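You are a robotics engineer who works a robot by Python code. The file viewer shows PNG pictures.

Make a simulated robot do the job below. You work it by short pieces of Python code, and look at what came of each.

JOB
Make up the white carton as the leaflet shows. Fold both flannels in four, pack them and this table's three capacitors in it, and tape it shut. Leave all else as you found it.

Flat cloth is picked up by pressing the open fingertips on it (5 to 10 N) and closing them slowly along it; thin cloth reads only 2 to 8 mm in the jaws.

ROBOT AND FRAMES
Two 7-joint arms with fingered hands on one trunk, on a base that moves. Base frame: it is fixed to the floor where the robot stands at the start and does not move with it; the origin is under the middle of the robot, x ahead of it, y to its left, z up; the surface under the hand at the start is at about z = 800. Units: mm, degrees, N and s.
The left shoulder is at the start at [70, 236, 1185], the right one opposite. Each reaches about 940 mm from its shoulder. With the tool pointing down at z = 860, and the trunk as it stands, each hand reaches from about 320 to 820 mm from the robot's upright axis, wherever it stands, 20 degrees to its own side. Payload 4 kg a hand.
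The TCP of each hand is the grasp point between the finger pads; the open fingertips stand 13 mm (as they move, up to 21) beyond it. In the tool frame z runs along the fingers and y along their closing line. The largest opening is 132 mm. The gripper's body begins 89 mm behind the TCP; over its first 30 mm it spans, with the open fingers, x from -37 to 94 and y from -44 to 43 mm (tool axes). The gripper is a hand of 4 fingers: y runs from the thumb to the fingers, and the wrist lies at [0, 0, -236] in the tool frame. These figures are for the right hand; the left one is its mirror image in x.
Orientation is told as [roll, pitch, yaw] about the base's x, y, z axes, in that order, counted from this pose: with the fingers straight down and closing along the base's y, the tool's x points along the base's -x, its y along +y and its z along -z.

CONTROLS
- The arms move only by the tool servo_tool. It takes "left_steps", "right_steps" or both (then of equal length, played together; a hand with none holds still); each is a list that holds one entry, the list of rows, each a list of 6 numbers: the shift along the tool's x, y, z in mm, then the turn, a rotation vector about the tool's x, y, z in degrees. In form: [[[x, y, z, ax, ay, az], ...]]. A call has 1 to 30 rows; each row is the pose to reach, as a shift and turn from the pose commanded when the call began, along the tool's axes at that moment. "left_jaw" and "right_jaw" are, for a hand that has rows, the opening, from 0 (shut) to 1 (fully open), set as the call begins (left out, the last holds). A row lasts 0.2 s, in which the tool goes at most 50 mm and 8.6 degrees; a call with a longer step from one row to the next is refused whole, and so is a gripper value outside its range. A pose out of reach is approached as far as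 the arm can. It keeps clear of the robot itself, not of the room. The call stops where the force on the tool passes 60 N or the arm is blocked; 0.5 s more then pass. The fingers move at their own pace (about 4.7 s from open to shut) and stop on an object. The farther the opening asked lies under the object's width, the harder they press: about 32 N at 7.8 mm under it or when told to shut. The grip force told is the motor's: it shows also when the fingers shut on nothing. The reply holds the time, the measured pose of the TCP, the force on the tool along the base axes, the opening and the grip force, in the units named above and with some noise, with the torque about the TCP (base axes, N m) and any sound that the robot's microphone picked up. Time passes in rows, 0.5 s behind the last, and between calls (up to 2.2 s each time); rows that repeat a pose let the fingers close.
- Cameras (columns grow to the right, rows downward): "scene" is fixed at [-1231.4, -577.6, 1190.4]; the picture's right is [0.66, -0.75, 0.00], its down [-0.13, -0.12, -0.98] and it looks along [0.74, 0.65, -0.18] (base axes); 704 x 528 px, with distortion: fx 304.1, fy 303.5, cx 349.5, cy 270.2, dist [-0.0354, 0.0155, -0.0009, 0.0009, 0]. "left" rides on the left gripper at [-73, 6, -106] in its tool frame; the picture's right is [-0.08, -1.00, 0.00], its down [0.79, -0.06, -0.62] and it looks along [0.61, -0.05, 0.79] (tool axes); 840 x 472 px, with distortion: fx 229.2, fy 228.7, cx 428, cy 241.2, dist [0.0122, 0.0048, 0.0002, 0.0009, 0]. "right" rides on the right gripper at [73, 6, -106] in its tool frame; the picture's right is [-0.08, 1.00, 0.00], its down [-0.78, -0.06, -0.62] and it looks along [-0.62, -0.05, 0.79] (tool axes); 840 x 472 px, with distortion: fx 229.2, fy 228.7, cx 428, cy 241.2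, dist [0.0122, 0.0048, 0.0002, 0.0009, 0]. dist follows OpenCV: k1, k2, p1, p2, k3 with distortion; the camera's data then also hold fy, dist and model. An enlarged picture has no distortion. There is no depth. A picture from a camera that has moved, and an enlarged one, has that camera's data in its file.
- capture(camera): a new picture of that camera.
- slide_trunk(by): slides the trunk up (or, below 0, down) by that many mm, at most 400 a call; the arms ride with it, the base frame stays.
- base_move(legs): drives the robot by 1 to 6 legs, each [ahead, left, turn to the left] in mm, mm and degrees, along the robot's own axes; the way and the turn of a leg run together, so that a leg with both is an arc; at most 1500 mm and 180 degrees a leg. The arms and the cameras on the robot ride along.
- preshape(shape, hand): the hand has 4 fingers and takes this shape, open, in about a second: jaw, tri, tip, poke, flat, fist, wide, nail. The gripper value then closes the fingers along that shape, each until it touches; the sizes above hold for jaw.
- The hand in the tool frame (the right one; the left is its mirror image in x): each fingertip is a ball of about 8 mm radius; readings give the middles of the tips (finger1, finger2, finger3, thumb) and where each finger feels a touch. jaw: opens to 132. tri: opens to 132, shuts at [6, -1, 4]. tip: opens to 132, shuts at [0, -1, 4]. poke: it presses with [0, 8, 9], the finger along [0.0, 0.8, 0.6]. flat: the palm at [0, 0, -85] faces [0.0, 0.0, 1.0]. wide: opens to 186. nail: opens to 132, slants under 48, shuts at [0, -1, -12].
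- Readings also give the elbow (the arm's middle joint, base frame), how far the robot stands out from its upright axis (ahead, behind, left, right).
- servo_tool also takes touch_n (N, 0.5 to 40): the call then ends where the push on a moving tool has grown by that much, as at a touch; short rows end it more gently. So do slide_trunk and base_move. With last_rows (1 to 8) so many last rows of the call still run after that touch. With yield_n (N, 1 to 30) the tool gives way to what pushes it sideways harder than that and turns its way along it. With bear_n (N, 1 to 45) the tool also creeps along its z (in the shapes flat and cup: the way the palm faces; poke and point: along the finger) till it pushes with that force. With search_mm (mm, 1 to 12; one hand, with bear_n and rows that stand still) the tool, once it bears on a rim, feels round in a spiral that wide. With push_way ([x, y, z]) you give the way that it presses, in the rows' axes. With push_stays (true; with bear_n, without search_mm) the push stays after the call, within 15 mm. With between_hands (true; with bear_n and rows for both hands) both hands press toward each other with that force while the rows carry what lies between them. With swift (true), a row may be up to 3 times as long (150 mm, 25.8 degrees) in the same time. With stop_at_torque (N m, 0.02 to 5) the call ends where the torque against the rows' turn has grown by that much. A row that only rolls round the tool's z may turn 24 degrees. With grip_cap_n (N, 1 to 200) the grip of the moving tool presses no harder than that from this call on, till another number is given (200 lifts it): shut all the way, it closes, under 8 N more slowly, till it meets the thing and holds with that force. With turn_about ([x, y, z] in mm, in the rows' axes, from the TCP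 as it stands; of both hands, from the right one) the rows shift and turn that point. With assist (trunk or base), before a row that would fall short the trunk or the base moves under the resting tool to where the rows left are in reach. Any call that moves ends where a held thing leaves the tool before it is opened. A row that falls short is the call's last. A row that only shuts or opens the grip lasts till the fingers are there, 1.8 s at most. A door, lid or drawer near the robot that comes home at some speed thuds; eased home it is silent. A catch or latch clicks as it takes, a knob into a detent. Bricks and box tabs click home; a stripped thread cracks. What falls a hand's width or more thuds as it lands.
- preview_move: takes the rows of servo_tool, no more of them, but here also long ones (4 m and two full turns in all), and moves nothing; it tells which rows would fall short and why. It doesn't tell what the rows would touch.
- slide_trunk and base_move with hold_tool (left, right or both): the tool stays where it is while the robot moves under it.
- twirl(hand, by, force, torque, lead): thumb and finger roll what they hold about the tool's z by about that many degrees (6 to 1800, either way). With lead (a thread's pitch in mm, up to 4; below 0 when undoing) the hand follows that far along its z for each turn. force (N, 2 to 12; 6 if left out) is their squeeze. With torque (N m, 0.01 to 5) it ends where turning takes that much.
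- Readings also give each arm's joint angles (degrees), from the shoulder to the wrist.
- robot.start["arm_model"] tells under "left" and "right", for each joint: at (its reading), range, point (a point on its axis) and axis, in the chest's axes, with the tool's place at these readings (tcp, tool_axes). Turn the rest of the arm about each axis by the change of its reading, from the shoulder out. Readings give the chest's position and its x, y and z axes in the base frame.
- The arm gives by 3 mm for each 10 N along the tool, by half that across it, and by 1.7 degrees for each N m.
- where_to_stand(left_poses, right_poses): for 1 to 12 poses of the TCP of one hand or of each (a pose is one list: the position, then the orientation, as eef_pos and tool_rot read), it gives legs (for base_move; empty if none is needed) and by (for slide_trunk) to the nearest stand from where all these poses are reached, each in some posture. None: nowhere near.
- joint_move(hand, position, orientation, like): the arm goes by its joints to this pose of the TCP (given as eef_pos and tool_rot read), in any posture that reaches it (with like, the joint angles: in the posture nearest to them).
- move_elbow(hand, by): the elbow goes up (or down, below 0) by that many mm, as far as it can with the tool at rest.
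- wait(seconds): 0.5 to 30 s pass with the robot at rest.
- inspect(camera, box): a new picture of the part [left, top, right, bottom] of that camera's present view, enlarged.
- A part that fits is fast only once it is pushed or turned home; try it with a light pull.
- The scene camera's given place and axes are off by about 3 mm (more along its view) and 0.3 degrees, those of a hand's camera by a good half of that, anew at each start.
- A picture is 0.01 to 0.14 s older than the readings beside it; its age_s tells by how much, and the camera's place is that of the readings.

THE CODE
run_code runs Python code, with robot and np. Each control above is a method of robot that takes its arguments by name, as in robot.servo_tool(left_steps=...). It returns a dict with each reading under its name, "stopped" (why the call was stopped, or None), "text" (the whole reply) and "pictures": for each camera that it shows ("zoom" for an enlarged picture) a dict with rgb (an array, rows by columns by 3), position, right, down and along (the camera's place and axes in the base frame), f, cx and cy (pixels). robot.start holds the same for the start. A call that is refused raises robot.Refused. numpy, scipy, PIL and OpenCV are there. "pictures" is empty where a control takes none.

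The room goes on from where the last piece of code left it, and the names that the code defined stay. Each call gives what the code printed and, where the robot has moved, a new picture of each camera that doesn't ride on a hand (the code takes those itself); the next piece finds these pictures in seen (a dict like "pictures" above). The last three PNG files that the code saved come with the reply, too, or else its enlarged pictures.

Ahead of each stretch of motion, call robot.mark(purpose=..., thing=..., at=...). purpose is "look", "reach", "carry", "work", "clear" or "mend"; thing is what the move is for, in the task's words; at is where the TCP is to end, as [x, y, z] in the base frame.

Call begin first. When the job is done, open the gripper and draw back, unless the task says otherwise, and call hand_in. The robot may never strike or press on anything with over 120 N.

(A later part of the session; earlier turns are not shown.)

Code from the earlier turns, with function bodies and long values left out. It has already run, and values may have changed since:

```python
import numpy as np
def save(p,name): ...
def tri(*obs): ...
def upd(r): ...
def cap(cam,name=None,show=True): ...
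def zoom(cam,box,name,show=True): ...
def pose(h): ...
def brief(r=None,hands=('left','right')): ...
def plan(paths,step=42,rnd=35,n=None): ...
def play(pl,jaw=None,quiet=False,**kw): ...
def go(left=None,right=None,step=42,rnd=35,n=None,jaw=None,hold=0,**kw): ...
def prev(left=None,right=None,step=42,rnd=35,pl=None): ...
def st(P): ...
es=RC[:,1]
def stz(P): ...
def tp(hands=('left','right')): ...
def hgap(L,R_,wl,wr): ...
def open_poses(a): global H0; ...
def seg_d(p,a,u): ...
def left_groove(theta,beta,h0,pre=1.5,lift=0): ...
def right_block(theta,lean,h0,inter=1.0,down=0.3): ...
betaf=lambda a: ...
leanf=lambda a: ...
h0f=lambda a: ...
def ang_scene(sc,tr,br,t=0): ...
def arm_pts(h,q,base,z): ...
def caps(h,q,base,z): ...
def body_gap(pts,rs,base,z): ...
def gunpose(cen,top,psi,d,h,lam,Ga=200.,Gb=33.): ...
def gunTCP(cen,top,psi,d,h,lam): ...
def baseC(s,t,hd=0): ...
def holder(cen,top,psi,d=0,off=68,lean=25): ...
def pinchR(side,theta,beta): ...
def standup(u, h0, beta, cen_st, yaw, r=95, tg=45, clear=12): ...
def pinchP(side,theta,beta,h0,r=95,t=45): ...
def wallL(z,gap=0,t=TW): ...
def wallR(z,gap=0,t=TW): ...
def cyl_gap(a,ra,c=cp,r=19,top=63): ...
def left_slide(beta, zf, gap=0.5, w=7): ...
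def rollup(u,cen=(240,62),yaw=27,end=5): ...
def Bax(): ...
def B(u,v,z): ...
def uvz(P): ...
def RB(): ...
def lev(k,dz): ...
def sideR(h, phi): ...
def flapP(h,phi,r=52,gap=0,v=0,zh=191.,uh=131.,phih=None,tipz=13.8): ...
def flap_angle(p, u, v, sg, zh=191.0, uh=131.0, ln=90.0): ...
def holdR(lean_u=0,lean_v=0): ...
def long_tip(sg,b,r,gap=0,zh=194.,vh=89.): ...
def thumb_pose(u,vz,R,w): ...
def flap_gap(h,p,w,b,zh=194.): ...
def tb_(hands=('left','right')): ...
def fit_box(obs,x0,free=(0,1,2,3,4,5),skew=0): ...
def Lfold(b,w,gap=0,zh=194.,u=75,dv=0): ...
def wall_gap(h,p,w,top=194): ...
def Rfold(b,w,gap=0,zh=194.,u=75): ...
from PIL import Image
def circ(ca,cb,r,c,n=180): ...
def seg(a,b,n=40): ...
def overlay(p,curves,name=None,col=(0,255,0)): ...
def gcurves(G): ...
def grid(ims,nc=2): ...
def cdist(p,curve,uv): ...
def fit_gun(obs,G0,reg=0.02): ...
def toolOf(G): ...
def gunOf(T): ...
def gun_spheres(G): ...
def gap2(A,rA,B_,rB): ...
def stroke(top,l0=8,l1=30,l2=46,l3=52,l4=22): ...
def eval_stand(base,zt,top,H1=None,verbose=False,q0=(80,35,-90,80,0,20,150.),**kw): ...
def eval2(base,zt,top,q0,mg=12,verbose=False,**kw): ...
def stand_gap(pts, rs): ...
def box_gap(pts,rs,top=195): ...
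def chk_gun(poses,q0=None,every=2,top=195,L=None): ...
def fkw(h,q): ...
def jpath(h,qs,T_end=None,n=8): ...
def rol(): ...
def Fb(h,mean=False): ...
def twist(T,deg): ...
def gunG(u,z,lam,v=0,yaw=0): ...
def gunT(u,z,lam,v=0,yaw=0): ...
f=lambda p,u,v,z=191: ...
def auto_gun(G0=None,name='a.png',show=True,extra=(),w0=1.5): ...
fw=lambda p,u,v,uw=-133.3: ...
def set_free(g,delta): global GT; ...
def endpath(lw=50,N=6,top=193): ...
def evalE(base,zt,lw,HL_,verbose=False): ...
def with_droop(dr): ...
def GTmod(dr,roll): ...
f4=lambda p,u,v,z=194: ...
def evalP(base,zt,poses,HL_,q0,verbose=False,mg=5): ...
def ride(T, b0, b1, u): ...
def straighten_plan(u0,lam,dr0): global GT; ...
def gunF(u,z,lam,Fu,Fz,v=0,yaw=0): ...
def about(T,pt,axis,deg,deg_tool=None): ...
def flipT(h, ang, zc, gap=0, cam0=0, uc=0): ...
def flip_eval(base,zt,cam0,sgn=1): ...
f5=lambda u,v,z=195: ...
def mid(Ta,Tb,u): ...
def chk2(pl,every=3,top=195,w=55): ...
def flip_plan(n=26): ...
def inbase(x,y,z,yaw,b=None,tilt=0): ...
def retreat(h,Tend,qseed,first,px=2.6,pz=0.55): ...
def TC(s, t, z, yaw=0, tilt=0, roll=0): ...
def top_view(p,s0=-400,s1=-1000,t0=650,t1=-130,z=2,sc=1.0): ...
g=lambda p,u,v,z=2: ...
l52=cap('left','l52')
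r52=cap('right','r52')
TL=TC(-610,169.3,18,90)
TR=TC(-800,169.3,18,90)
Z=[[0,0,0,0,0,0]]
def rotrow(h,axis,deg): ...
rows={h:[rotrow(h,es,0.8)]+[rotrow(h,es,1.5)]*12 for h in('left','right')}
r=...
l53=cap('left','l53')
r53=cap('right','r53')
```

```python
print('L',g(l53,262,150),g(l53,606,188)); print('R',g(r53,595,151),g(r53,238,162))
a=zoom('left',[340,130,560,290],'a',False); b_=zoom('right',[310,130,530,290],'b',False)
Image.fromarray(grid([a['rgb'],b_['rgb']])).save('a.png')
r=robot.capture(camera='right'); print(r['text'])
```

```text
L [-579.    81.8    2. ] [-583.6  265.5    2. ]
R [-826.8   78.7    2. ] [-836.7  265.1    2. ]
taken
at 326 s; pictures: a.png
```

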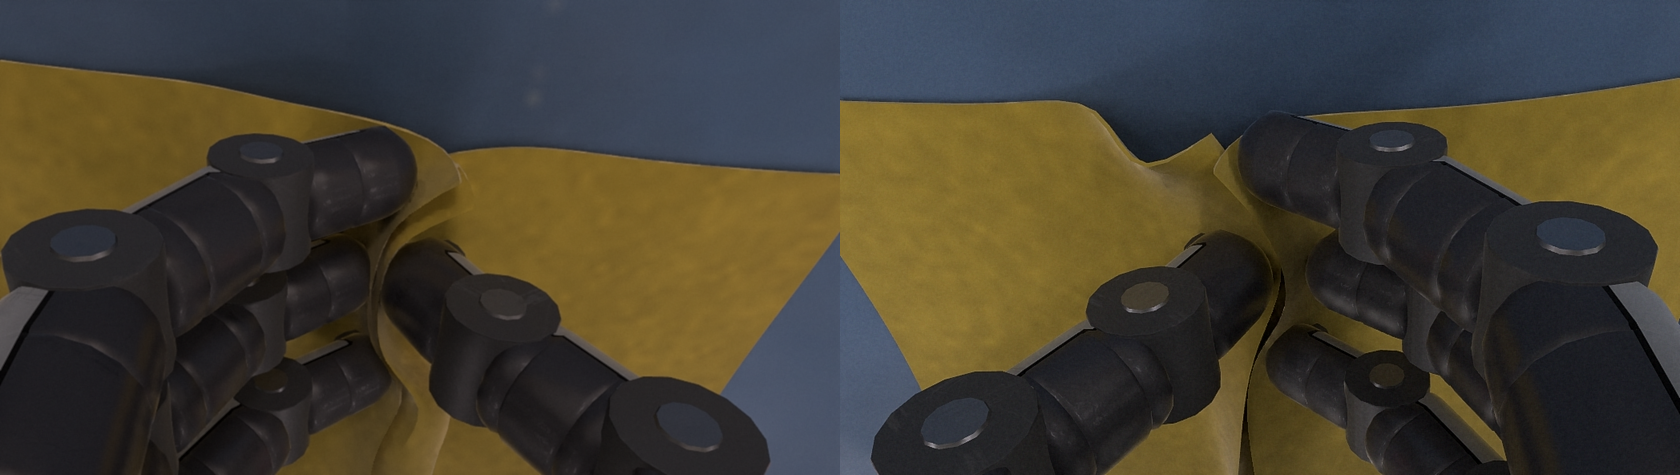

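```python
TL=TC(-608,170,128,90); TR=TC(-800,170,130,90)
robot.mark(purpose='work',thing='yellow flannel',at=[float(x) for x in TR[0]])
r=go(left=[TL],right=[TR],n=8); tp()
l54=cap('left','l54'); r54=cap('right','r54'); z=zoom('scene',[624,250,704,330],'z62')
```

```text
t 328.4 stopped=None base=[53.1, -925.7, -7.4] chestz=1128.9
 L P[649.0, -893.2, 922.2] rpy[0.5, 0.0, 82.3] F[-1.0, -4.5, -0.3] M[-0.06, -0.07, -0.06] w0.0 g19.8 q[122, 15, -123, 85, -69, 33, -23]
 R P[624.8, -1080.6, 925.0] rpy[0.5, -0.1, 83.1] F[0.6, 4.7, -0.2] M[0.02, -0.01, 0.07] w0.0 g19.8 q[123, 11, -124, 84, -66, 35, -20]
  >> left joints allow a turn about the tool's z of: [160.0, -200.0] | right joints allow a turn about the tool's z of: [200.0, -160.0]
  left [-609.6  169.8  123.7] [[-587.2, 178.3, 123.0], [-608.9, 164.9, 117.1], [-633.2, 172.4, 119.1], [-609.5, 182.5, 120.4]]
  right [-798.6  169.4  126.5] [[-820.8, 179.8, 126.8], [-799.0, 159.6, 122.5], [-776.2, 173.6, 123.4], [-799.2, 176.5, 125.2]]
at 329 s; pictures: scene, l54.png, r54.png, z62.png
```

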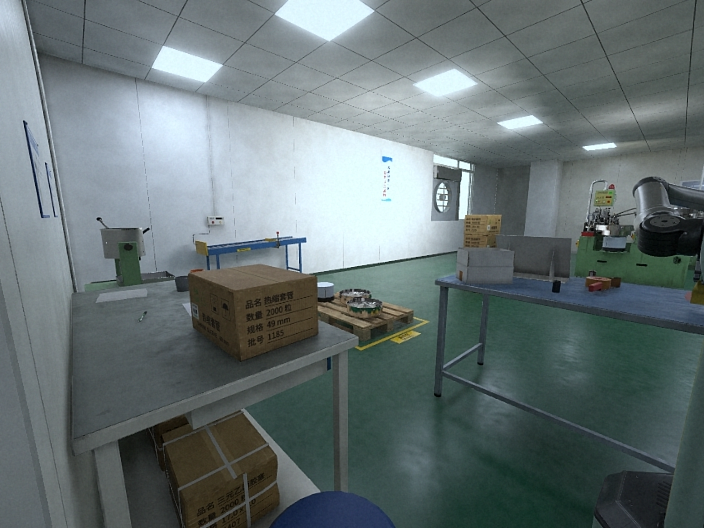

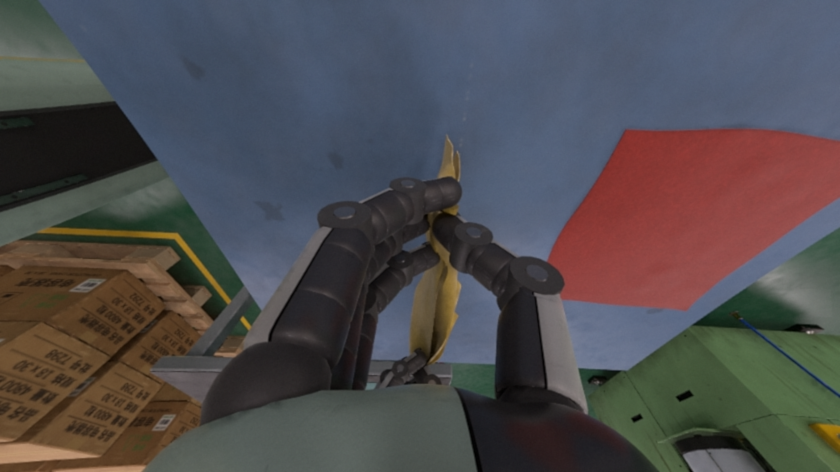

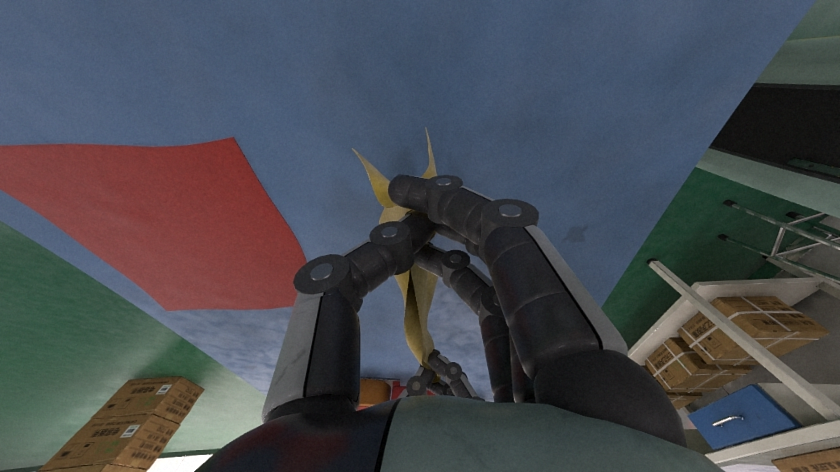

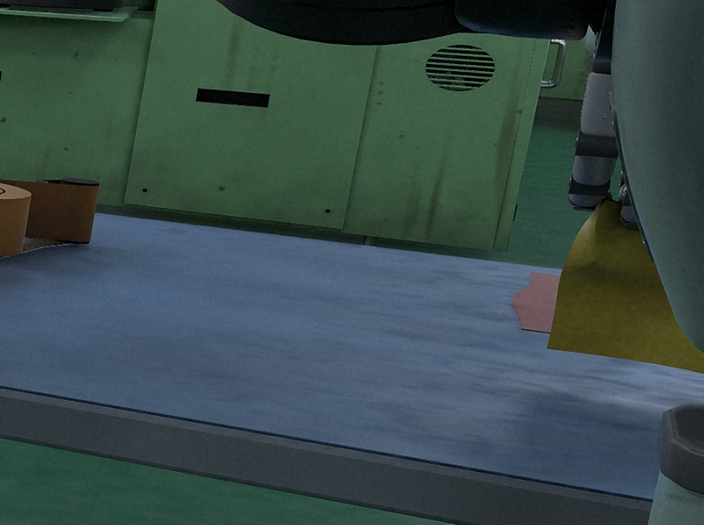

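```python
def lay1(sl,sr,t0,t1,zl=0,zr=0,tilt=22):
    w=[(t0+(t1-t0)*.2,100,3),(t0+(t1-t0)*.6,54,13),(t1,23,tilt)]
    return {'left':[TC(sl,t,z+zl,90,a) for t,z,a in w],'right':[TC(sr,t,z+zr,90,a) for t,z,a in w]}
pl=plan(lay1(-611.5,-797,170,22,0,2),step=24)
print(len(pl['left'])); _=prev(pl=pl)
robot.mark(purpose='work',thing='yellow flannel',at=[float(x) for x in pl['right'][-1][0]])
r=play(pl); tp()
l55=cap('left','l55'); r55=cap('right','r55')
```

```text
10
every row is in reach
left fingertips at the last pose, as now bent (base frame): [[512.0, -853.0, 822.0], [500.0, -875.0, 810.0], [503.0, -899.0, 816.0], [514.0, -877.0, 820.0]]
right fingertips at the last pose, as now bent (base frame): [[484.0, -1084.0, 824.0], [470.0, -1059.0, 813.0], [486.0, -1038.0, 819.0], [485.0, -1061.0, 822.0]]
t 331.7 stopped=None base=[53.1, -925.7, -7.4] chestz=1128.7
 L P[500.3, -875.7, 819.4] rpy[-21.8, 0.0, 82.7] F[-0.3, -2.2, -0.3] M[-0.03, -0.04, -0.03] w0.0 g19.9 q[118, 21, -123, 136, -64, -17, 19]
 R P[478.0, -1059.9, 820.6] rpy[-21.9, -0.2, 82.9] F[0.4, 2.2, 0.5] M[0.02, 0.04, 0.05] w0.0 g19.9 q[119, 15, -123, 133, -62, -16, 22]
  >> left joints allow a turn about the tool's z of: [190.0, -150.0] | right joints allow a turn about the tool's z of: [150.0, -200.0]
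  left [-611.1   20.1   20.9] [[-588.6, 28.0, 23.4], [-610.4, 18.1, 13.0], [-634.0, 24.7, 18.7], [-610.9, 33.1, 22.6]]
  right [-796.6   21.2   22.1] [[-818.9, 30.6, 26.2], [-796.9, 13.6, 14.6], [-772.9, 26.7, 21.2], [-796.6, 27.5, 23.7]]
at 332 s; pictures: scene, l55.png, r55.png
```

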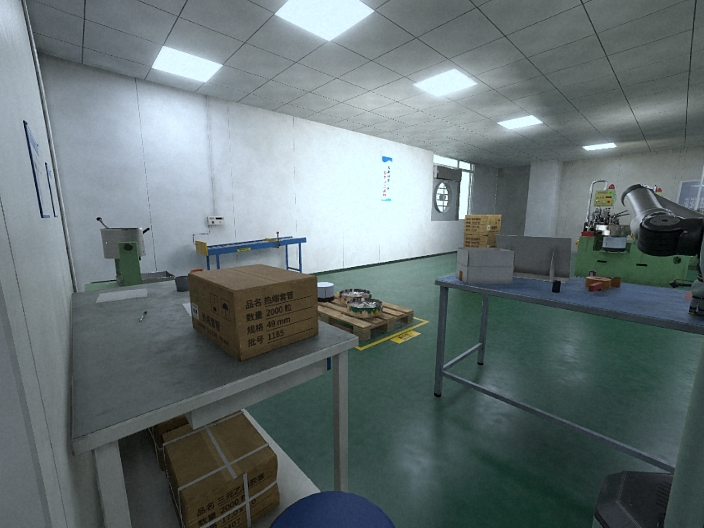

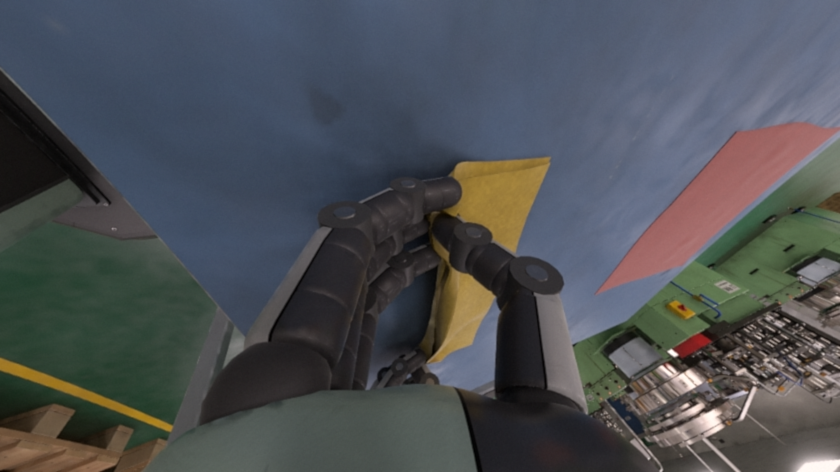

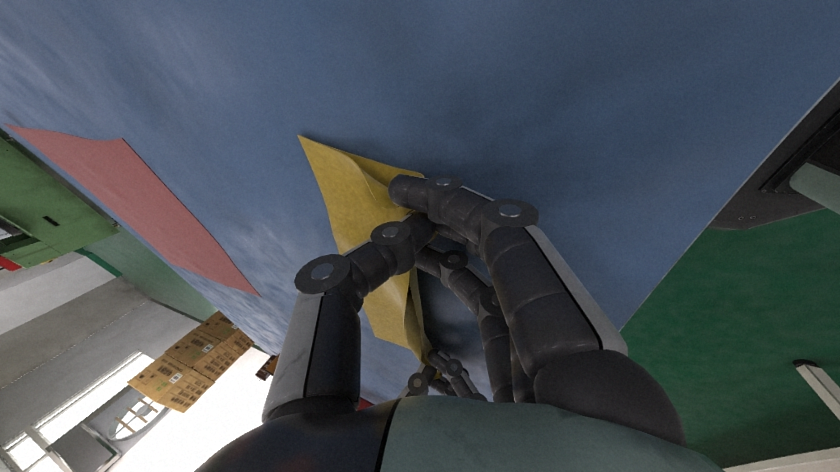

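```python
def rel1(sl,sr,t1,zl=0,zr=0,tilt=22,tend=None):
    out={}
    for h,s_,dz in(('left',sl,zl),('right',sr,zr)):
        a=[(t1,24,tilt),(t1,25,tilt-1),(t1-1,26,tilt-2),(t1-2,26,tilt-3),(t1-4,27,tilt-4),(t1-10,29,tilt-6),(t1-19,33,tilt-9),(t1-26,42,tilt-12),(t1-27,58,tilt-14),(t1-19,76,tilt-15),(t1-8,86,tilt-15)]
        out[h]=[TC(s_,t,z+dz,90,k) for t,z,k in a]
    return out
pl=rel1(-611.5,-797,22,0,2)
robot.mark(purpose='clear',thing='yellow flannel',at=[float(x) for x in pl['right'][-1][0]])
r=play(pl,jaw={'left':0.27,'right':0.27}); tp()
l56=cap('left','l56'); r56=cap('right','r56')
Image.fromarray(grid([top_view(l56,-500,-900,250,-100,4,1.6),top_view(r56,-500,-900,250,-100,4,1.6)])).save('a.png')
```

```text
t 335.2 stopped=None base=[53.1, -925.7, -7.4] chestz=1128.3
 L P[493.7, -873.7, 882.3] rpy[-6.5, -0.3, 82.8] F[-0.2, 0.0, 0.2] M[0.0, -0.03, 0.01] w35.6 g0.0 q[125, 26, -117, 128, -65, 12, 8]
 R P[470.0, -1059.6, 883.7] rpy[-6.6, 0.1, 82.8] F[0.1, 0.3, 0.0] M[-0.07, 0.02, -0.01] w35.2 g0.1 q[126, 22, -117, 126, -62, 13, 11]
  >> left joints allow a turn about the tool's z of: [180.0, -160.0] | right joints allow a turn about the tool's z of: [160.0, -190.0]
  left [-609.9   13.3   83.8] [[-587.2, -11.2, 76.5], [-609.7, -11.2, 74.6], [-633.0, -12.3, 76.2], [-610.6, 40.8, 83.3]]
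  right [-797.3   13.2   85.2] [[-819.9, -12.2, 76.2], [-796.8, -12.0, 77.2], [-774.1, -12.6, 76.8], [-796.8, 41.6, 84.3]]
at 335 s; pictures: scene, l56.png, r56.png, a.png
```

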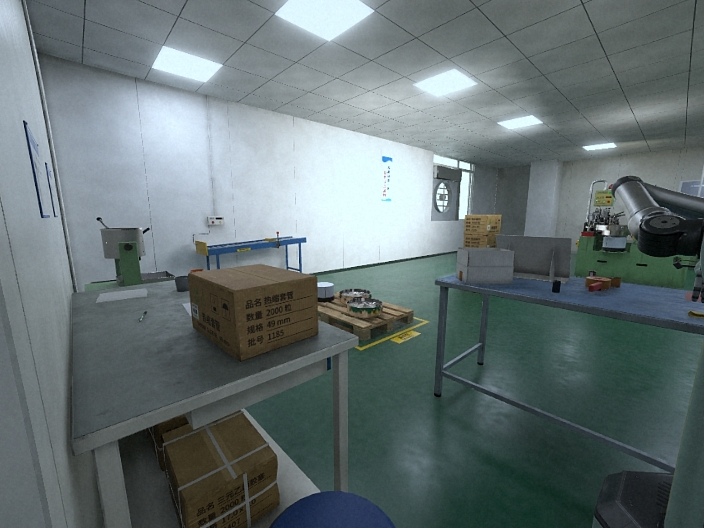

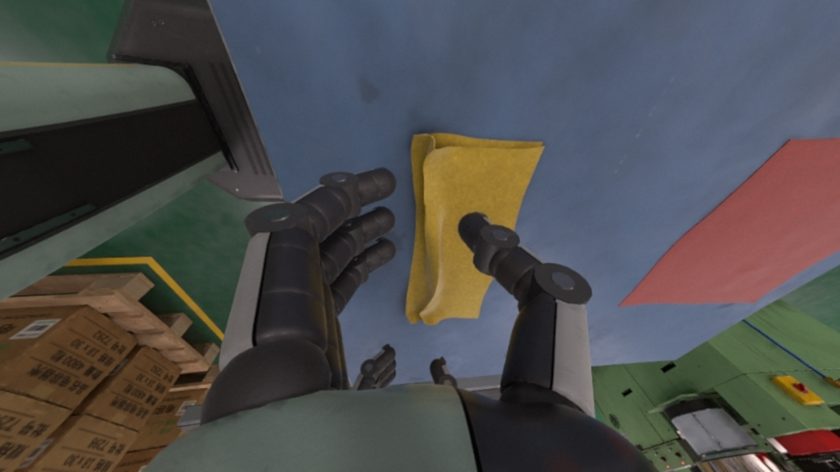

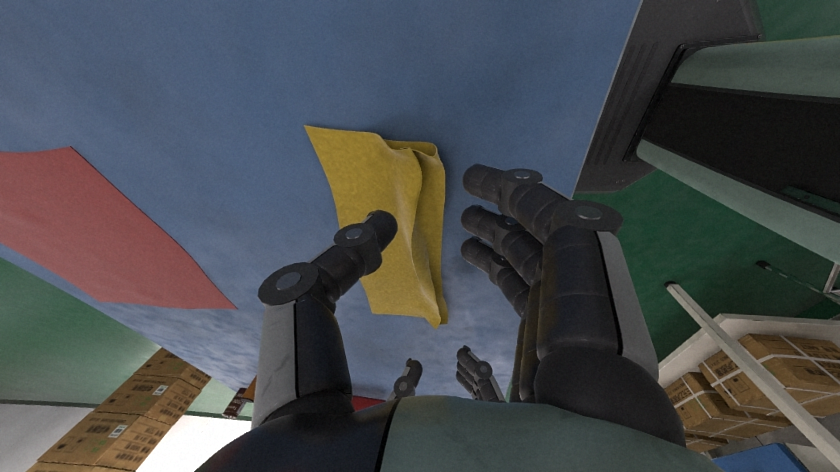

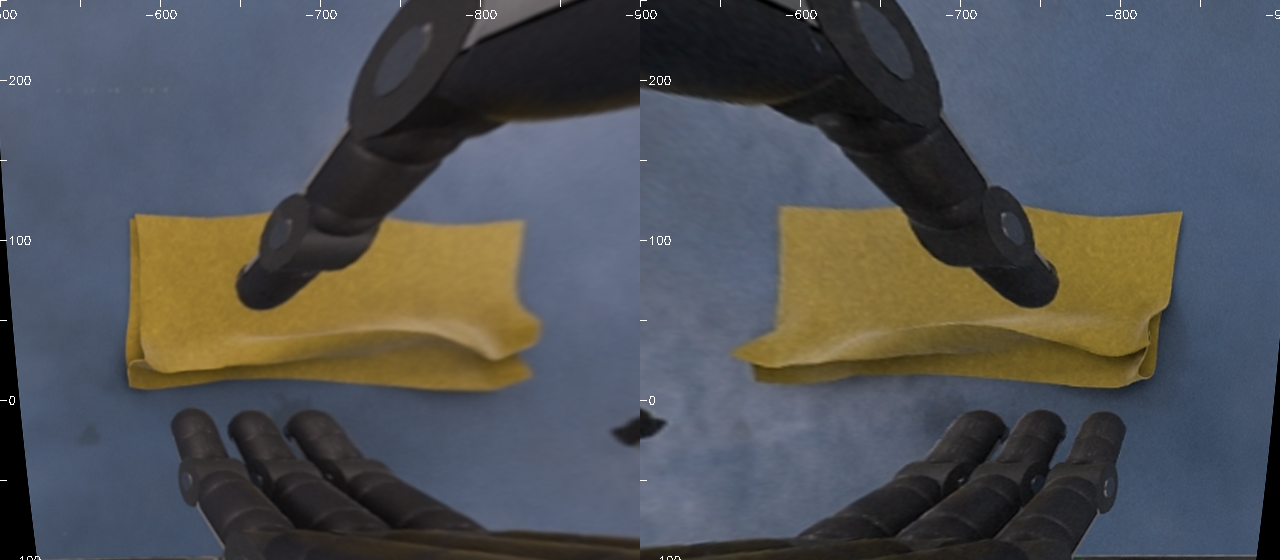

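```python
a=zoom('left',[390,110,560,206],'a',False); b_=zoom('right',[295,110,465,206],'b',False)
c=zoom('scene',[664,295,704,325],'c',False)
Image.fromarray(grid([a['rgb'],b_['rgb']])).save('a.png'); save(c,'c.png')
X,e=tri((l56,424,168),(r56,436,328)); print(stz(X),e)
X,e=tri((l56,428,324),(r56,422,180)); print(stz(X),e)
```

```text
[-597.7   19.9   27.2] [4.2, 4.2]
[-799.3   29.2   25.7] [5.3, 5.3]
at 335 s; pictures: a.png, c.png
```

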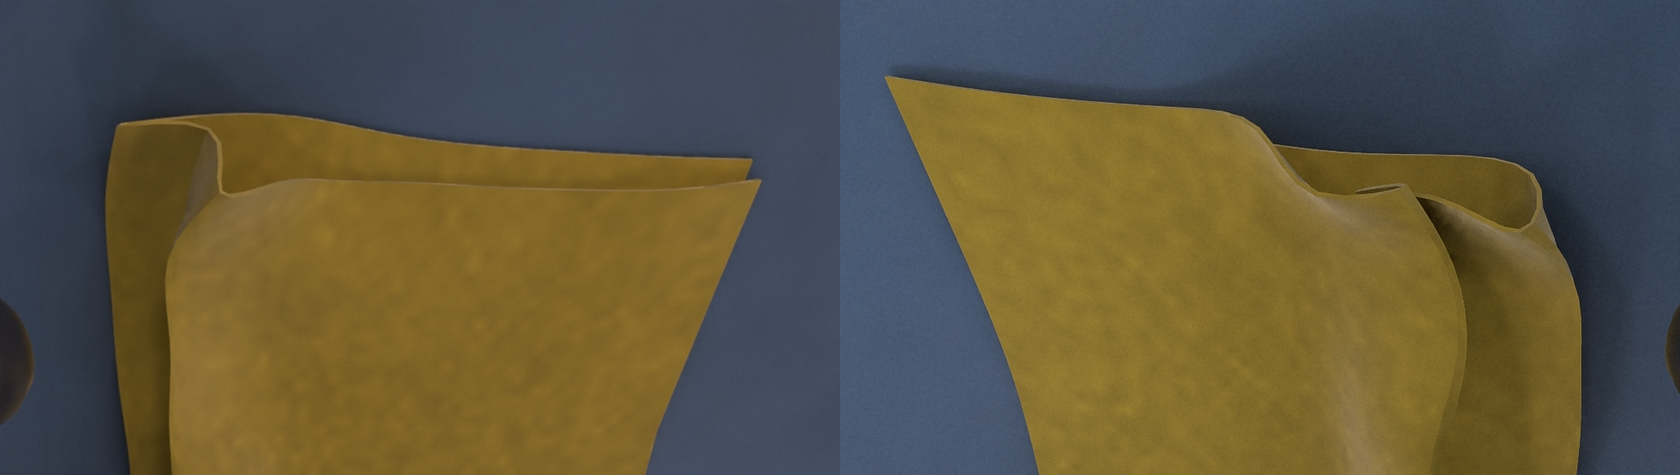

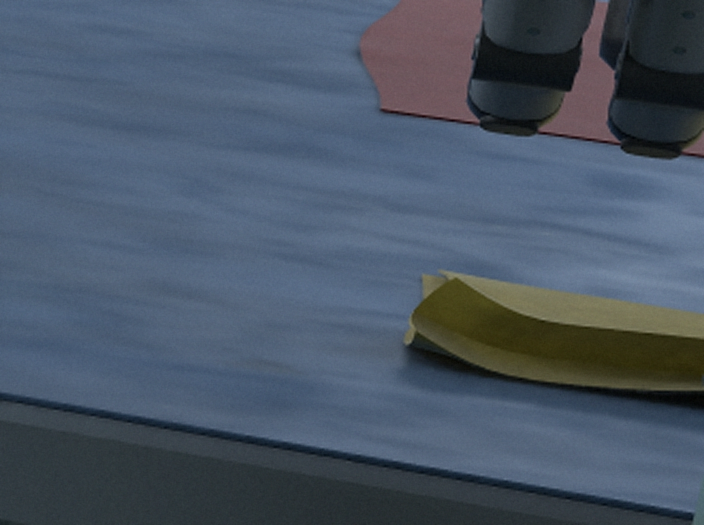

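```python
sl,sr=-636,-774
W=lambda s_,dz:[TC(s_,66,72+dz,90,0),TC(s_,78,44+dz,90,-4),TC(s_,78,21+dz,90,-5)]
pl=plan({'left':W(sl,0),'right':W(sr,2)},step=26,rnd=25)
print(len(pl['left']),min(hgap(a,b_,36,36) for a,b_ in zip(pl['left'],pl['right'])))
robot.mark(purpose='reach',thing='yellow flannel',at=[float(x) for x in pl['right'][-1][0]])
r=play(pl); tp()
r=upd(robot.servo_tool(left_steps=[Z*3],right_steps=[Z*3],bear_n=3)); CMD={'left':None,'right':None}; brief(r); tp()
l57=cap('left','l57'); r57=cap('right','r57')
```

```text
6 12.041335610041848
t 336.9 stopped=None base=[53.1, -925.7, -7.4] chestz=1128.5
 L P[553.2, -907.0, 817.0] rpy[5.4, -0.2, 82.6] F[-0.3, 0.1, 0.3] M[-0.02, -0.06, 0.01] w35.6 g0.0 q[114, 17, -122, 102, -62, 22, -8]
 R P[536.3, -1044.8, 818.6] rpy[5.1, 0.0, 82.8] F[0.0, -0.5, 0.4] M[0.05, -0.02, -0.02] w35.2 g0.0 q[114, 13, -123, 100, -60, 24, -5]
  >> left joints allow a turn about the tool's z of: [170.0, -180.0] | right joints allow a turn about the tool's z of: [180.0, -180.0]
  left [-635.4   76.5   18.5] [[-612.7, 51.1, 16.4], [-635.1, 50.6, 14.5], [-658.4, 49.8, 16.4], [-636.2, 103.3, 12.3]]
  right [-774.3   77.1   20.1] [[-796.9, 50.4, 16.4], [-773.8, 50.8, 17.4], [-751.1, 50.1, 17.2], [-773.7, 104.7, 13.4]]
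t 337.6 stopped=None base=[53.1, -925.7, -7.4] chestz=1128.5
 L P[553.6, -906.6, 816.0] rpy[5.2, -0.1, 82.7] F[0.2, 0.4, 3.3] M[-0.05, -0.15, 0.02] w35.6 g0.1 q[114, 17, -123, 102, -62, 22, -7]
 R P[536.3, -1044.7, 818.1] rpy[5.0, -0.1, 82.8] F[0.3, -0.1, 2.2] M[0.01, -0.03, 0.0] w35.2 g0.1 q[114, 13, -123, 100, -60, 23, -5]
  >> left_mean force: [0.03, 0.11, 1.8] | right_mean force: [0.1, -0.49, 2.14] | left joints allow a turn about the tool's z of: [170.0, -180.0] | right joints allow a turn about the tool's z of: [180.0, -180.0]
  left [-635.    76.8   17.5] [[-612.3, 51.5, 15.2], [-634.7, 51.0, 13.4], [-658.1, 50.2, 15.4], [-635.7, 103.7, 11.4]]
  right [-774.2   77.1   19.6] [[-796.8, 50.4, 15.8], [-773.7, 50.8, 16.9], [-751.0, 50.1, 16.7], [-773.9, 104.6, 14.8]]
at 338 s; pictures: scene, l57.png, r57.png
```

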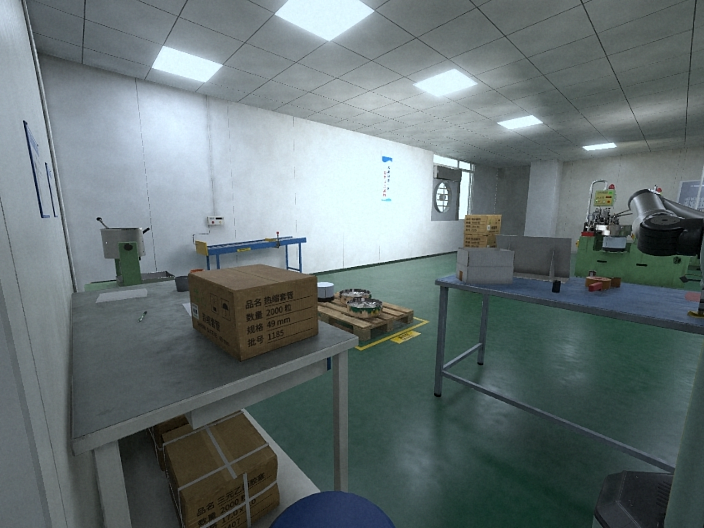

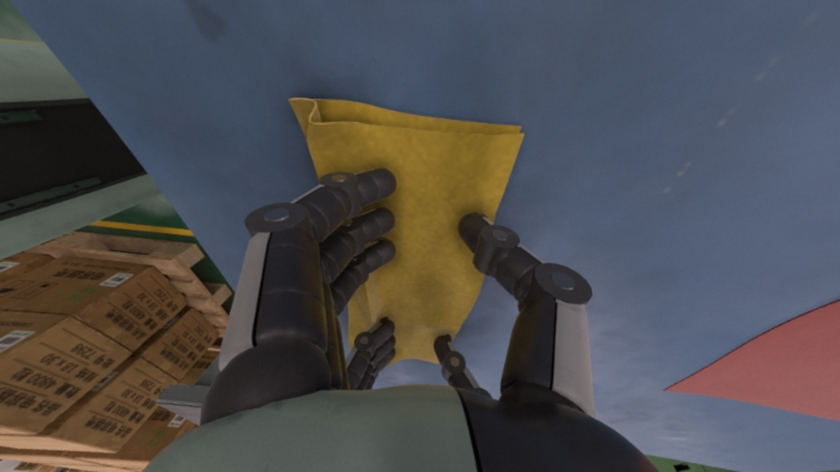

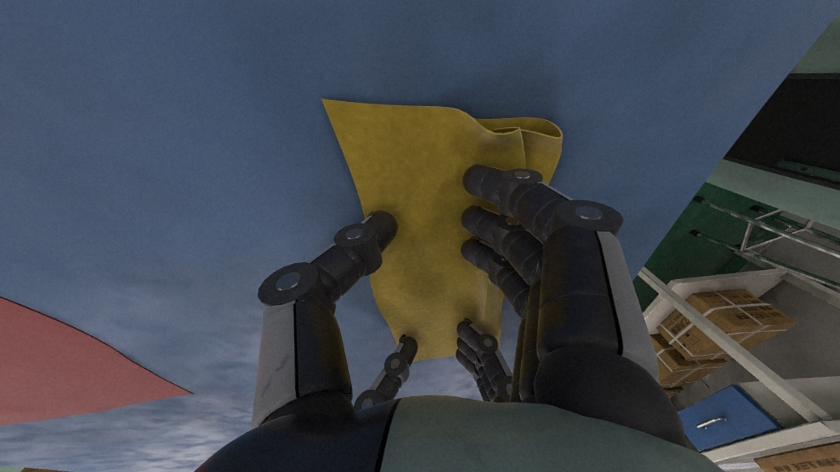

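```python
pl={}
for h in('left','right'):
    s_,t_,z_=stz(pose(h)[0]); pl[h]=[]
    for k in range(1,12):
        d=30*k/11; pl[h].append(TC(s_,t_-d,z_-0.4,90,-np.degrees(np.arcsin(2.3/(27+d)))))
robot.mark(purpose='work',thing='yellow flannel',at=[float(x) for x in pl['right'][-1][0]])
r=play(pl,jaw={'left':0.72,'right':0.72},bear_n=3); tp()
l58=cap('left','l58'); r58=cap('right','r58')
```

```text
t 340.3 stopped=None base=[53.1, -925.7, -7.4] chestz=1128.5
 L P[524.2, -902.8, 814.9] rpy[2.3, -0.1, 82.7] F[0.4, -0.1, 2.2] M[-0.06, -0.13, -0.01] w95.2 g0.1 q[114, 20, -121, 111, -62, 16, -1]
 R P[506.7, -1040.9, 816.6] rpy[2.0, 0.1, 82.9] F[0.6, -0.1, 4.0] M[0.01, -0.28, 0.0] w95.2 g0.0 q[115, 15, -121, 109, -60, 17, 1]
  >> left joints allow a turn about the tool's z of: [180.0, -180.0] | right joints allow a turn about the tool's z of: [170.0, -180.0]
  left [-634.9   47.2   16.4] [[-612.1, -7.9, 12.8], [-635.5, -8.9, 12.7], [-658.3, -8.3, 13.1], [-635.3, 101.9, 10.6]]
  right [-774.1   47.3   18.1] [[-797.4, -8.5, 15.1], [-774.2, -8.0, 13.8], [-751.4, -7.8, 14.3], [-774.6, 103.6, 12.2]]
at 340 s; pictures: scene, l58.png, r58.png
```

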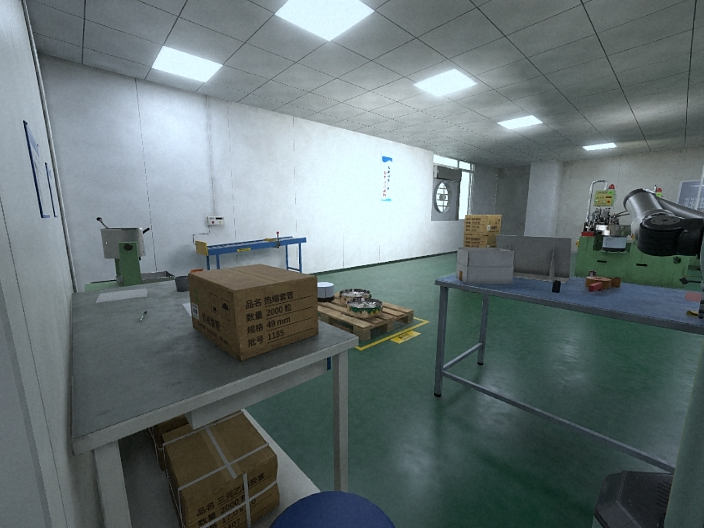

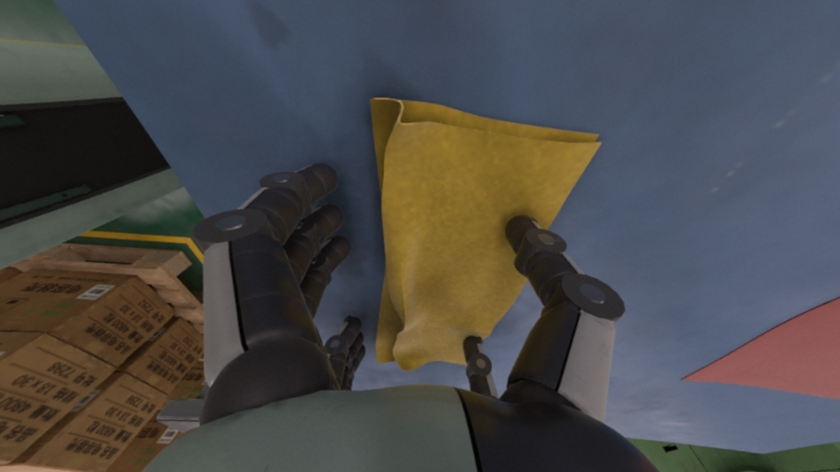

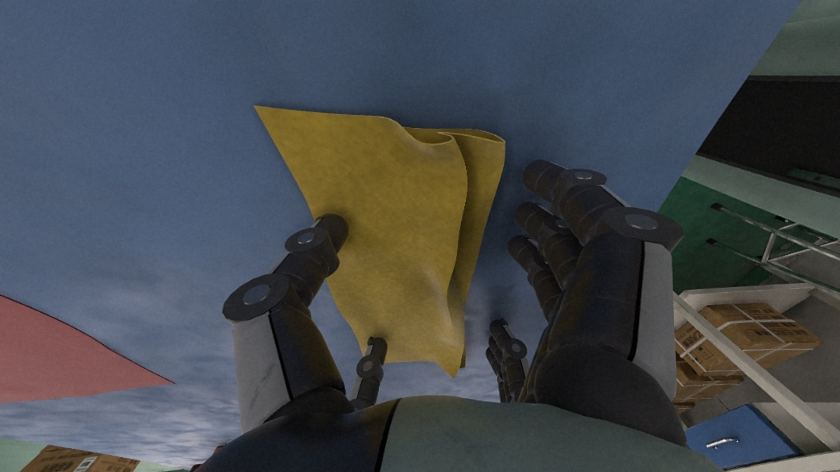

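```python
a=zoom('left',[340,80,510,176],'a',False); b_=zoom('right',[360,95,530,191],'b',False)
c=zoom('scene',[664,295,704,325],'c',False)
Image.fromarray(grid([a['rgb'],b_['rgb']])).save('a.png'); save(c,'c.png')
Image.fromarray(grid([top_view(l58,-500,-900,200,-80,4,1.6),top_view(r58,-500,-900,200,-80,4,1.6)])).save('b.png')
```

```text
at 340 s; pictures: a.png, c.png, b.png
```

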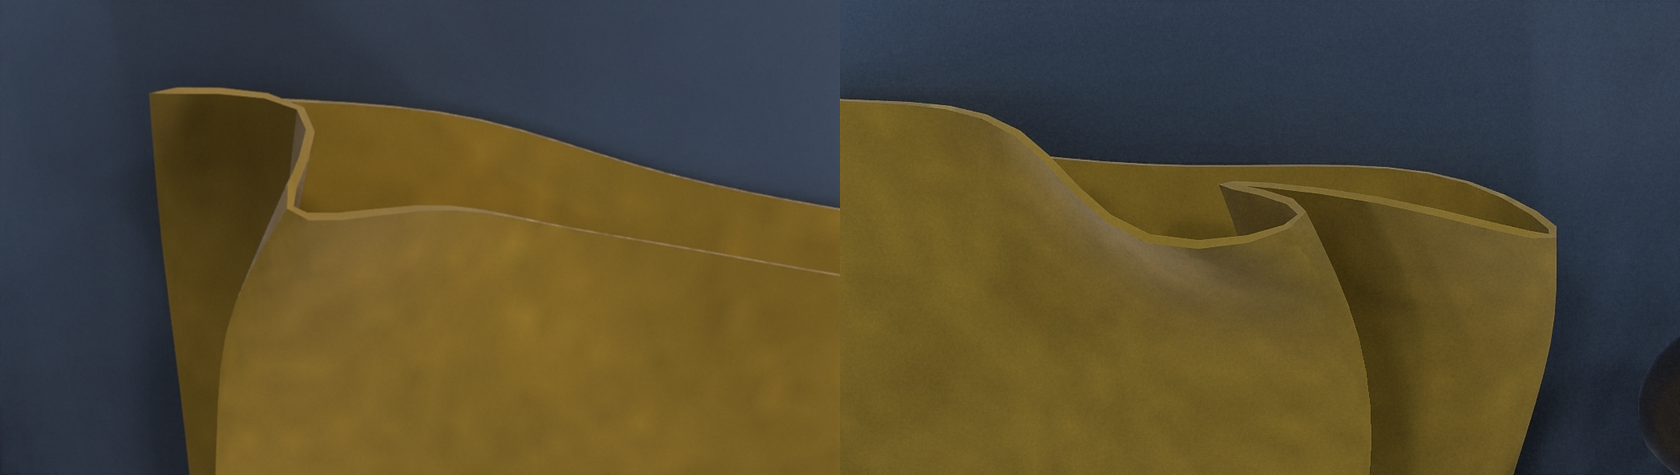

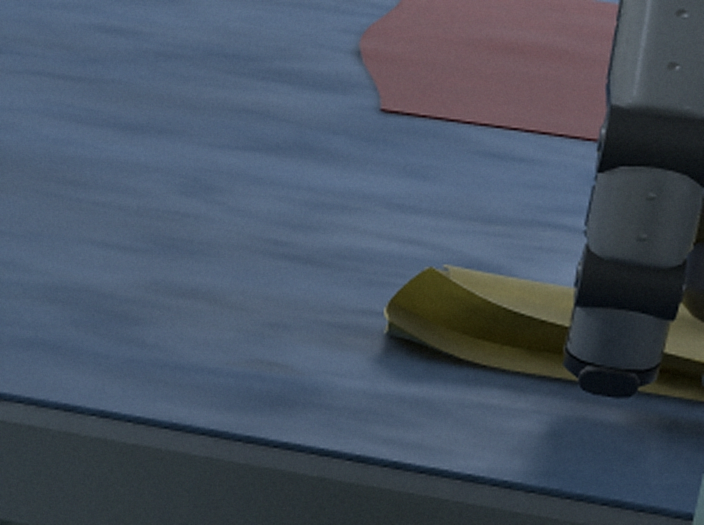

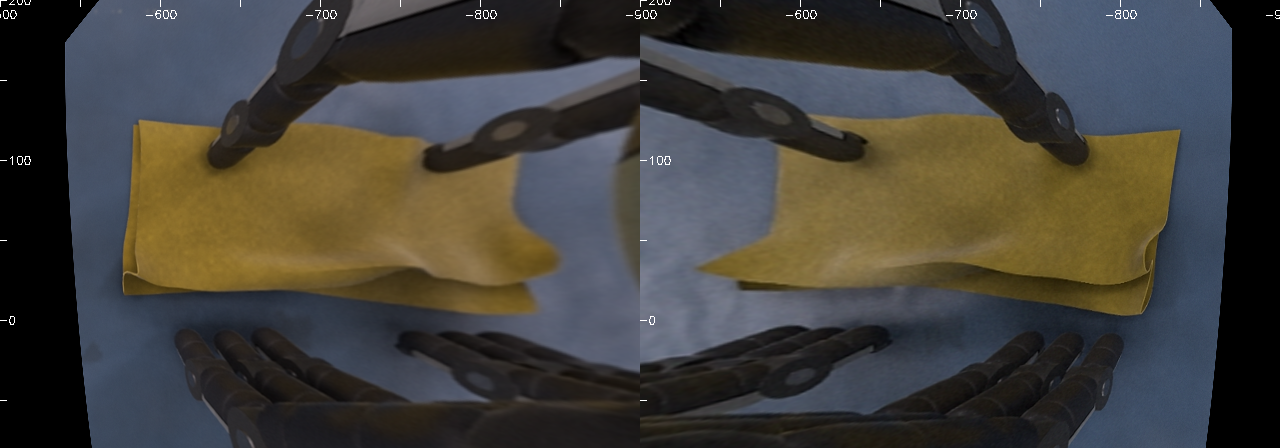

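```python
pin={'left':23.5,'right':15}; ss={'left':-633,'right':-776}; dz={'left':0,'right':2}
pl={}
for h in pin:
    t1=pin[h]+38.0; t0=stz(pose(h)[0])[1]
    a=[(t0,20,-2),(t0,24,-2),(t0+1,26,-2),(t0+(t1-t0)*.3,26,-2),(t0+(t1-t0)*.6,25.5,-1.8),(t1-1,24,-1.5),(t1,21,-1.2),(t1,18,-1.2)]
    pl[h]=[TC(ss[h],t,z+dz[h],90,k) for t,z,k in a]
robot.mark(purpose='mend',thing='yellow flannel',at=[float(x) for x in pl['right'][-1][0]])
r=play(pl,jaw={'left':0.455,'right':0.455},quiet=True)
r=upd(robot.servo_tool(left_steps=[Z*4],right_steps=[Z*4],bear_n=6)); CMD={'left':None,'right':None}; brief(r); tp()
l59=cap('left','l59'); r59=cap('right','r59')
```

```text
t 343.2 stopped=None base=[53.1, -925.7, -7.4] chestz=1128.6
 L P[537.9, -902.8, 813.5] rpy[1.1, 0.0, 82.7] F[-0.6, 0.5, 6.3] M[-0.13, -0.26, 0.0] w59.6 g0.0 q[114, 19, -121, 109, -62, 15, -3]
 R P[512.1, -1043.5, 814.6] rpy[1.3, 0.1, 82.3] F[-0.3, -1.0, 6.2] M[-0.03, -0.17, -0.04] w59.6 g0.0 q[114, 15, -121, 108, -60, 16, 1]
  >> left_mean force: [-0.3, 0.35, 3.55] | right_mean force: [-0.19, -0.41, 3.41] | right_touch: [-, -, -, [1.3, -44.4, 13.6]] | left joints allow a turn about the tool's z of: [180.0, -180.0] | right joints allow a turn about the tool's z of: [180.0, -180.0]
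  left [-633.2   60.8   15. ] [[-609.9, 22.6, 10.5], [-633.9, 22.7, 11.4], [-656.1, 23.3, 11.0], [-633.1, 100.7, 10.2]]
  right [-776.    53.    16.1] [[-798.0, 14.4, 12.2], [-776.0, 15.1, 11.8], [-751.8, 15.4, 12.1], [-776.8, 92.2, 12.9]]
at 343 s; pictures: scene, l59.png, r59.png
```

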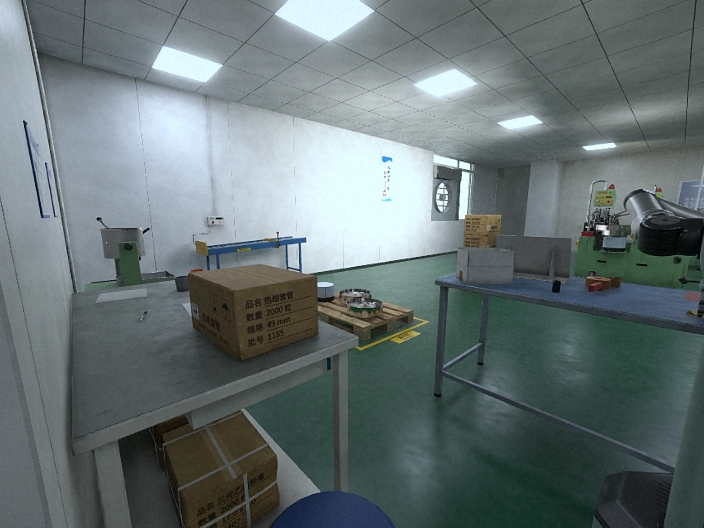

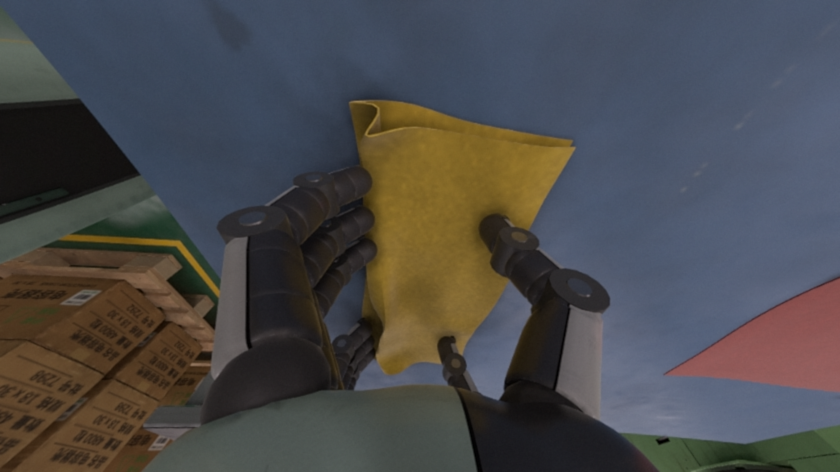

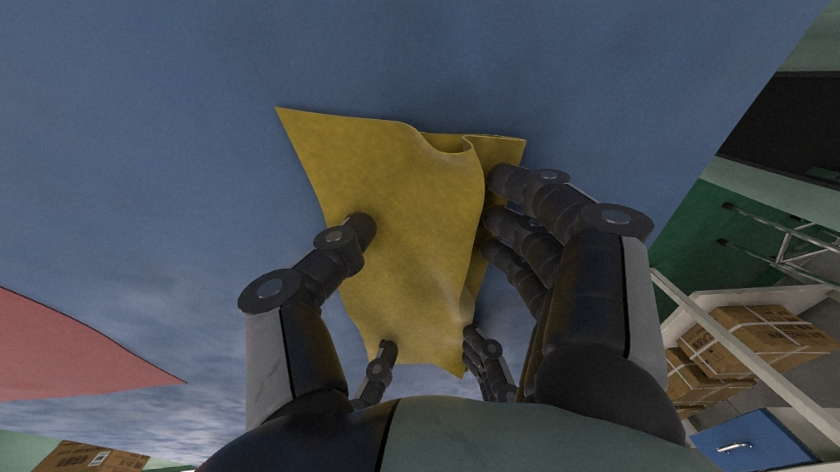

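```python
pl={}
for h in('left','right'):
    s_,t_,z_=stz(pose(h)[0]); pl[h]=[TC(s_,t_+25*k/9,z_-0.8,90,0.0) for k in range(1,10)]
robot.mark(purpose='mend',thing='yellow flannel',at=[float(x) for x in pl['right'][-1][0]])
r=play(pl,jaw={'left':110/132,'right':110/132},bear_n=6); tp()
l60=cap('left','l60'); r60=cap('right','r60')
Image.fromarray(grid([top_view(l60,-500,-900,220,-60,3,1.6),top_view(r60,-500,-900,220,-60,3,1.6)])).save('b.png')
```

```text
t 345.5 stopped=None base=[53.0, -925.7, -7.4] chestz=1128.6
 L P[563.0, -906.4, 811.9] rpy[-0.4, 0.0, 82.7] F[0.1, 0.0, 7.7] M[0.01, -0.29, 0.0] w108.4 g0.0 q[113, 18, -122, 105, -61, 15, -6]
 R P[537.1, -1047.0, 814.0] rpy[-0.2, 0.0, 82.8] F[-1.1, -0.3, 9.4] M[-0.11, -0.35, -0.01] w109.6 g0.1 q[114, 15, -122, 104, -60, 16, -3]
  >> left_touch: [[-24.7, 66.2, 13.2], -, -, -] | right_touch: [[25.3, 67.5, 13.4], -, -, -] | left joints allow a turn about the tool's z of: [170.0, -180.0] | right joints allow a turn about the tool's z of: [180.0, -180.0]
  left [-633.6   86.1   13.4] [[-610.3, 24.9, 7.7], [-633.5, 23.5, 8.0], [-656.4, 21.8, 8.6], [-633.8, 147.1, 10.1]]
  right [-776.3   78.2   15.5] [[-800.0, 15.0, 9.9], [-776.4, 15.2, 10.3], [-753.4, 15.7, 10.5], [-776.5, 139.8, 11.8]]
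at 346 s; pictures: scene, l60.png, r60.png, b.png
```

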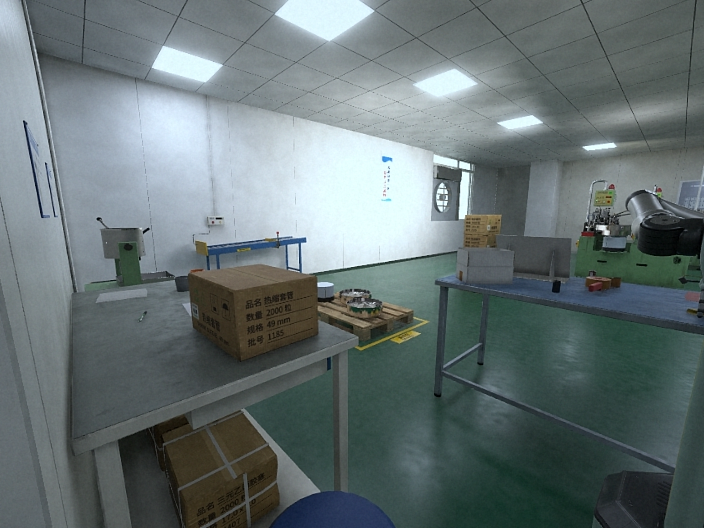

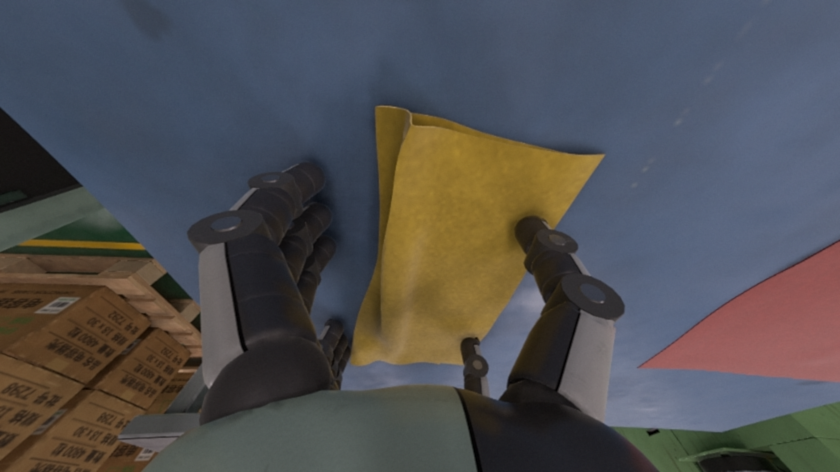

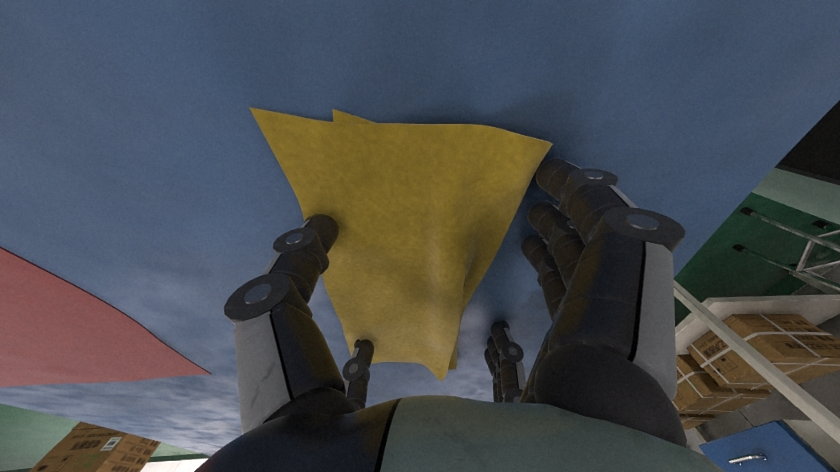

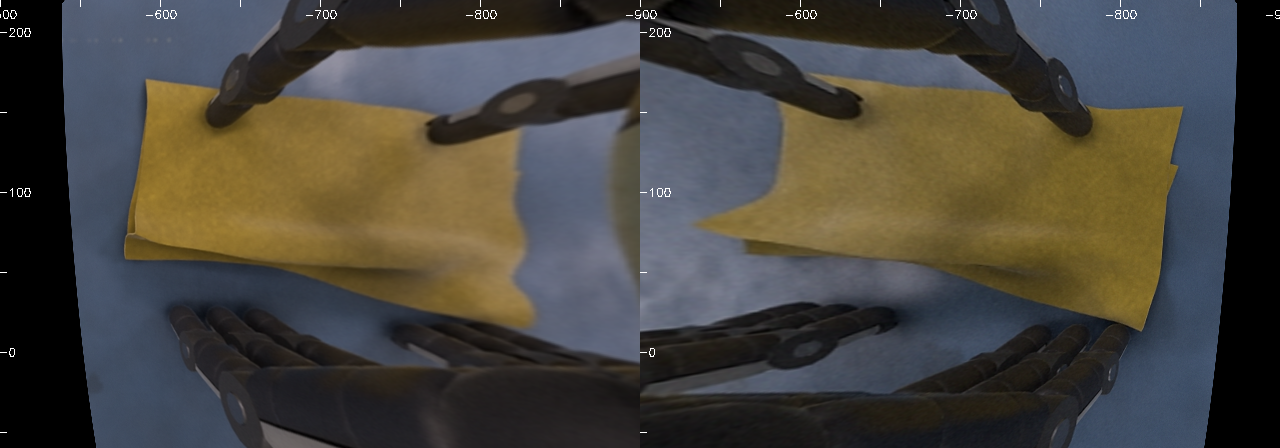

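```python
a=zoom('left',[330,90,520,300],'a',False); b_=zoom('right',[380,270,520,390],'b',False)
save(a,'a.png'); save(b_,'b.png')
print('lower tip',stz(tri((l60,376,106),(r60,456,369))[0]),'upper',stz(tri((l60,411,125),(r60,443,379))[0]))
for v in (110,140,170,200,230,260): 
    row=l60['rgb'][v].astype(int); yel=np.where((row[:,0]-row[:,2]>40))[0]; print(v,yel.min(),g(l60,yel.min(),v,2),g(l60,yel.min(),v,8))
```

```text
lower tip [-577.2   60.6    8.2] upper [-581.1   75.8   19.4]
110 376 [-579.7   58.5    2. ] [-578.7   59.6    8. ]
140 377 [-592.4   58.2    2. ] [-590.8   59.3    8. ]
170 379 [-607.3   58.3    2. ] [-604.9   59.4    8. ]
200 380 [-624.9   57.9    2. ] [-621.7   59.     8. ]
230 380 [-646.1   56.8    2. ] [-641.8   58.     8. ]
260 378 [-672.1   54.1    2. ] [-666.4   55.4    8. ]
at 346 s; pictures: a.png, b.png
```

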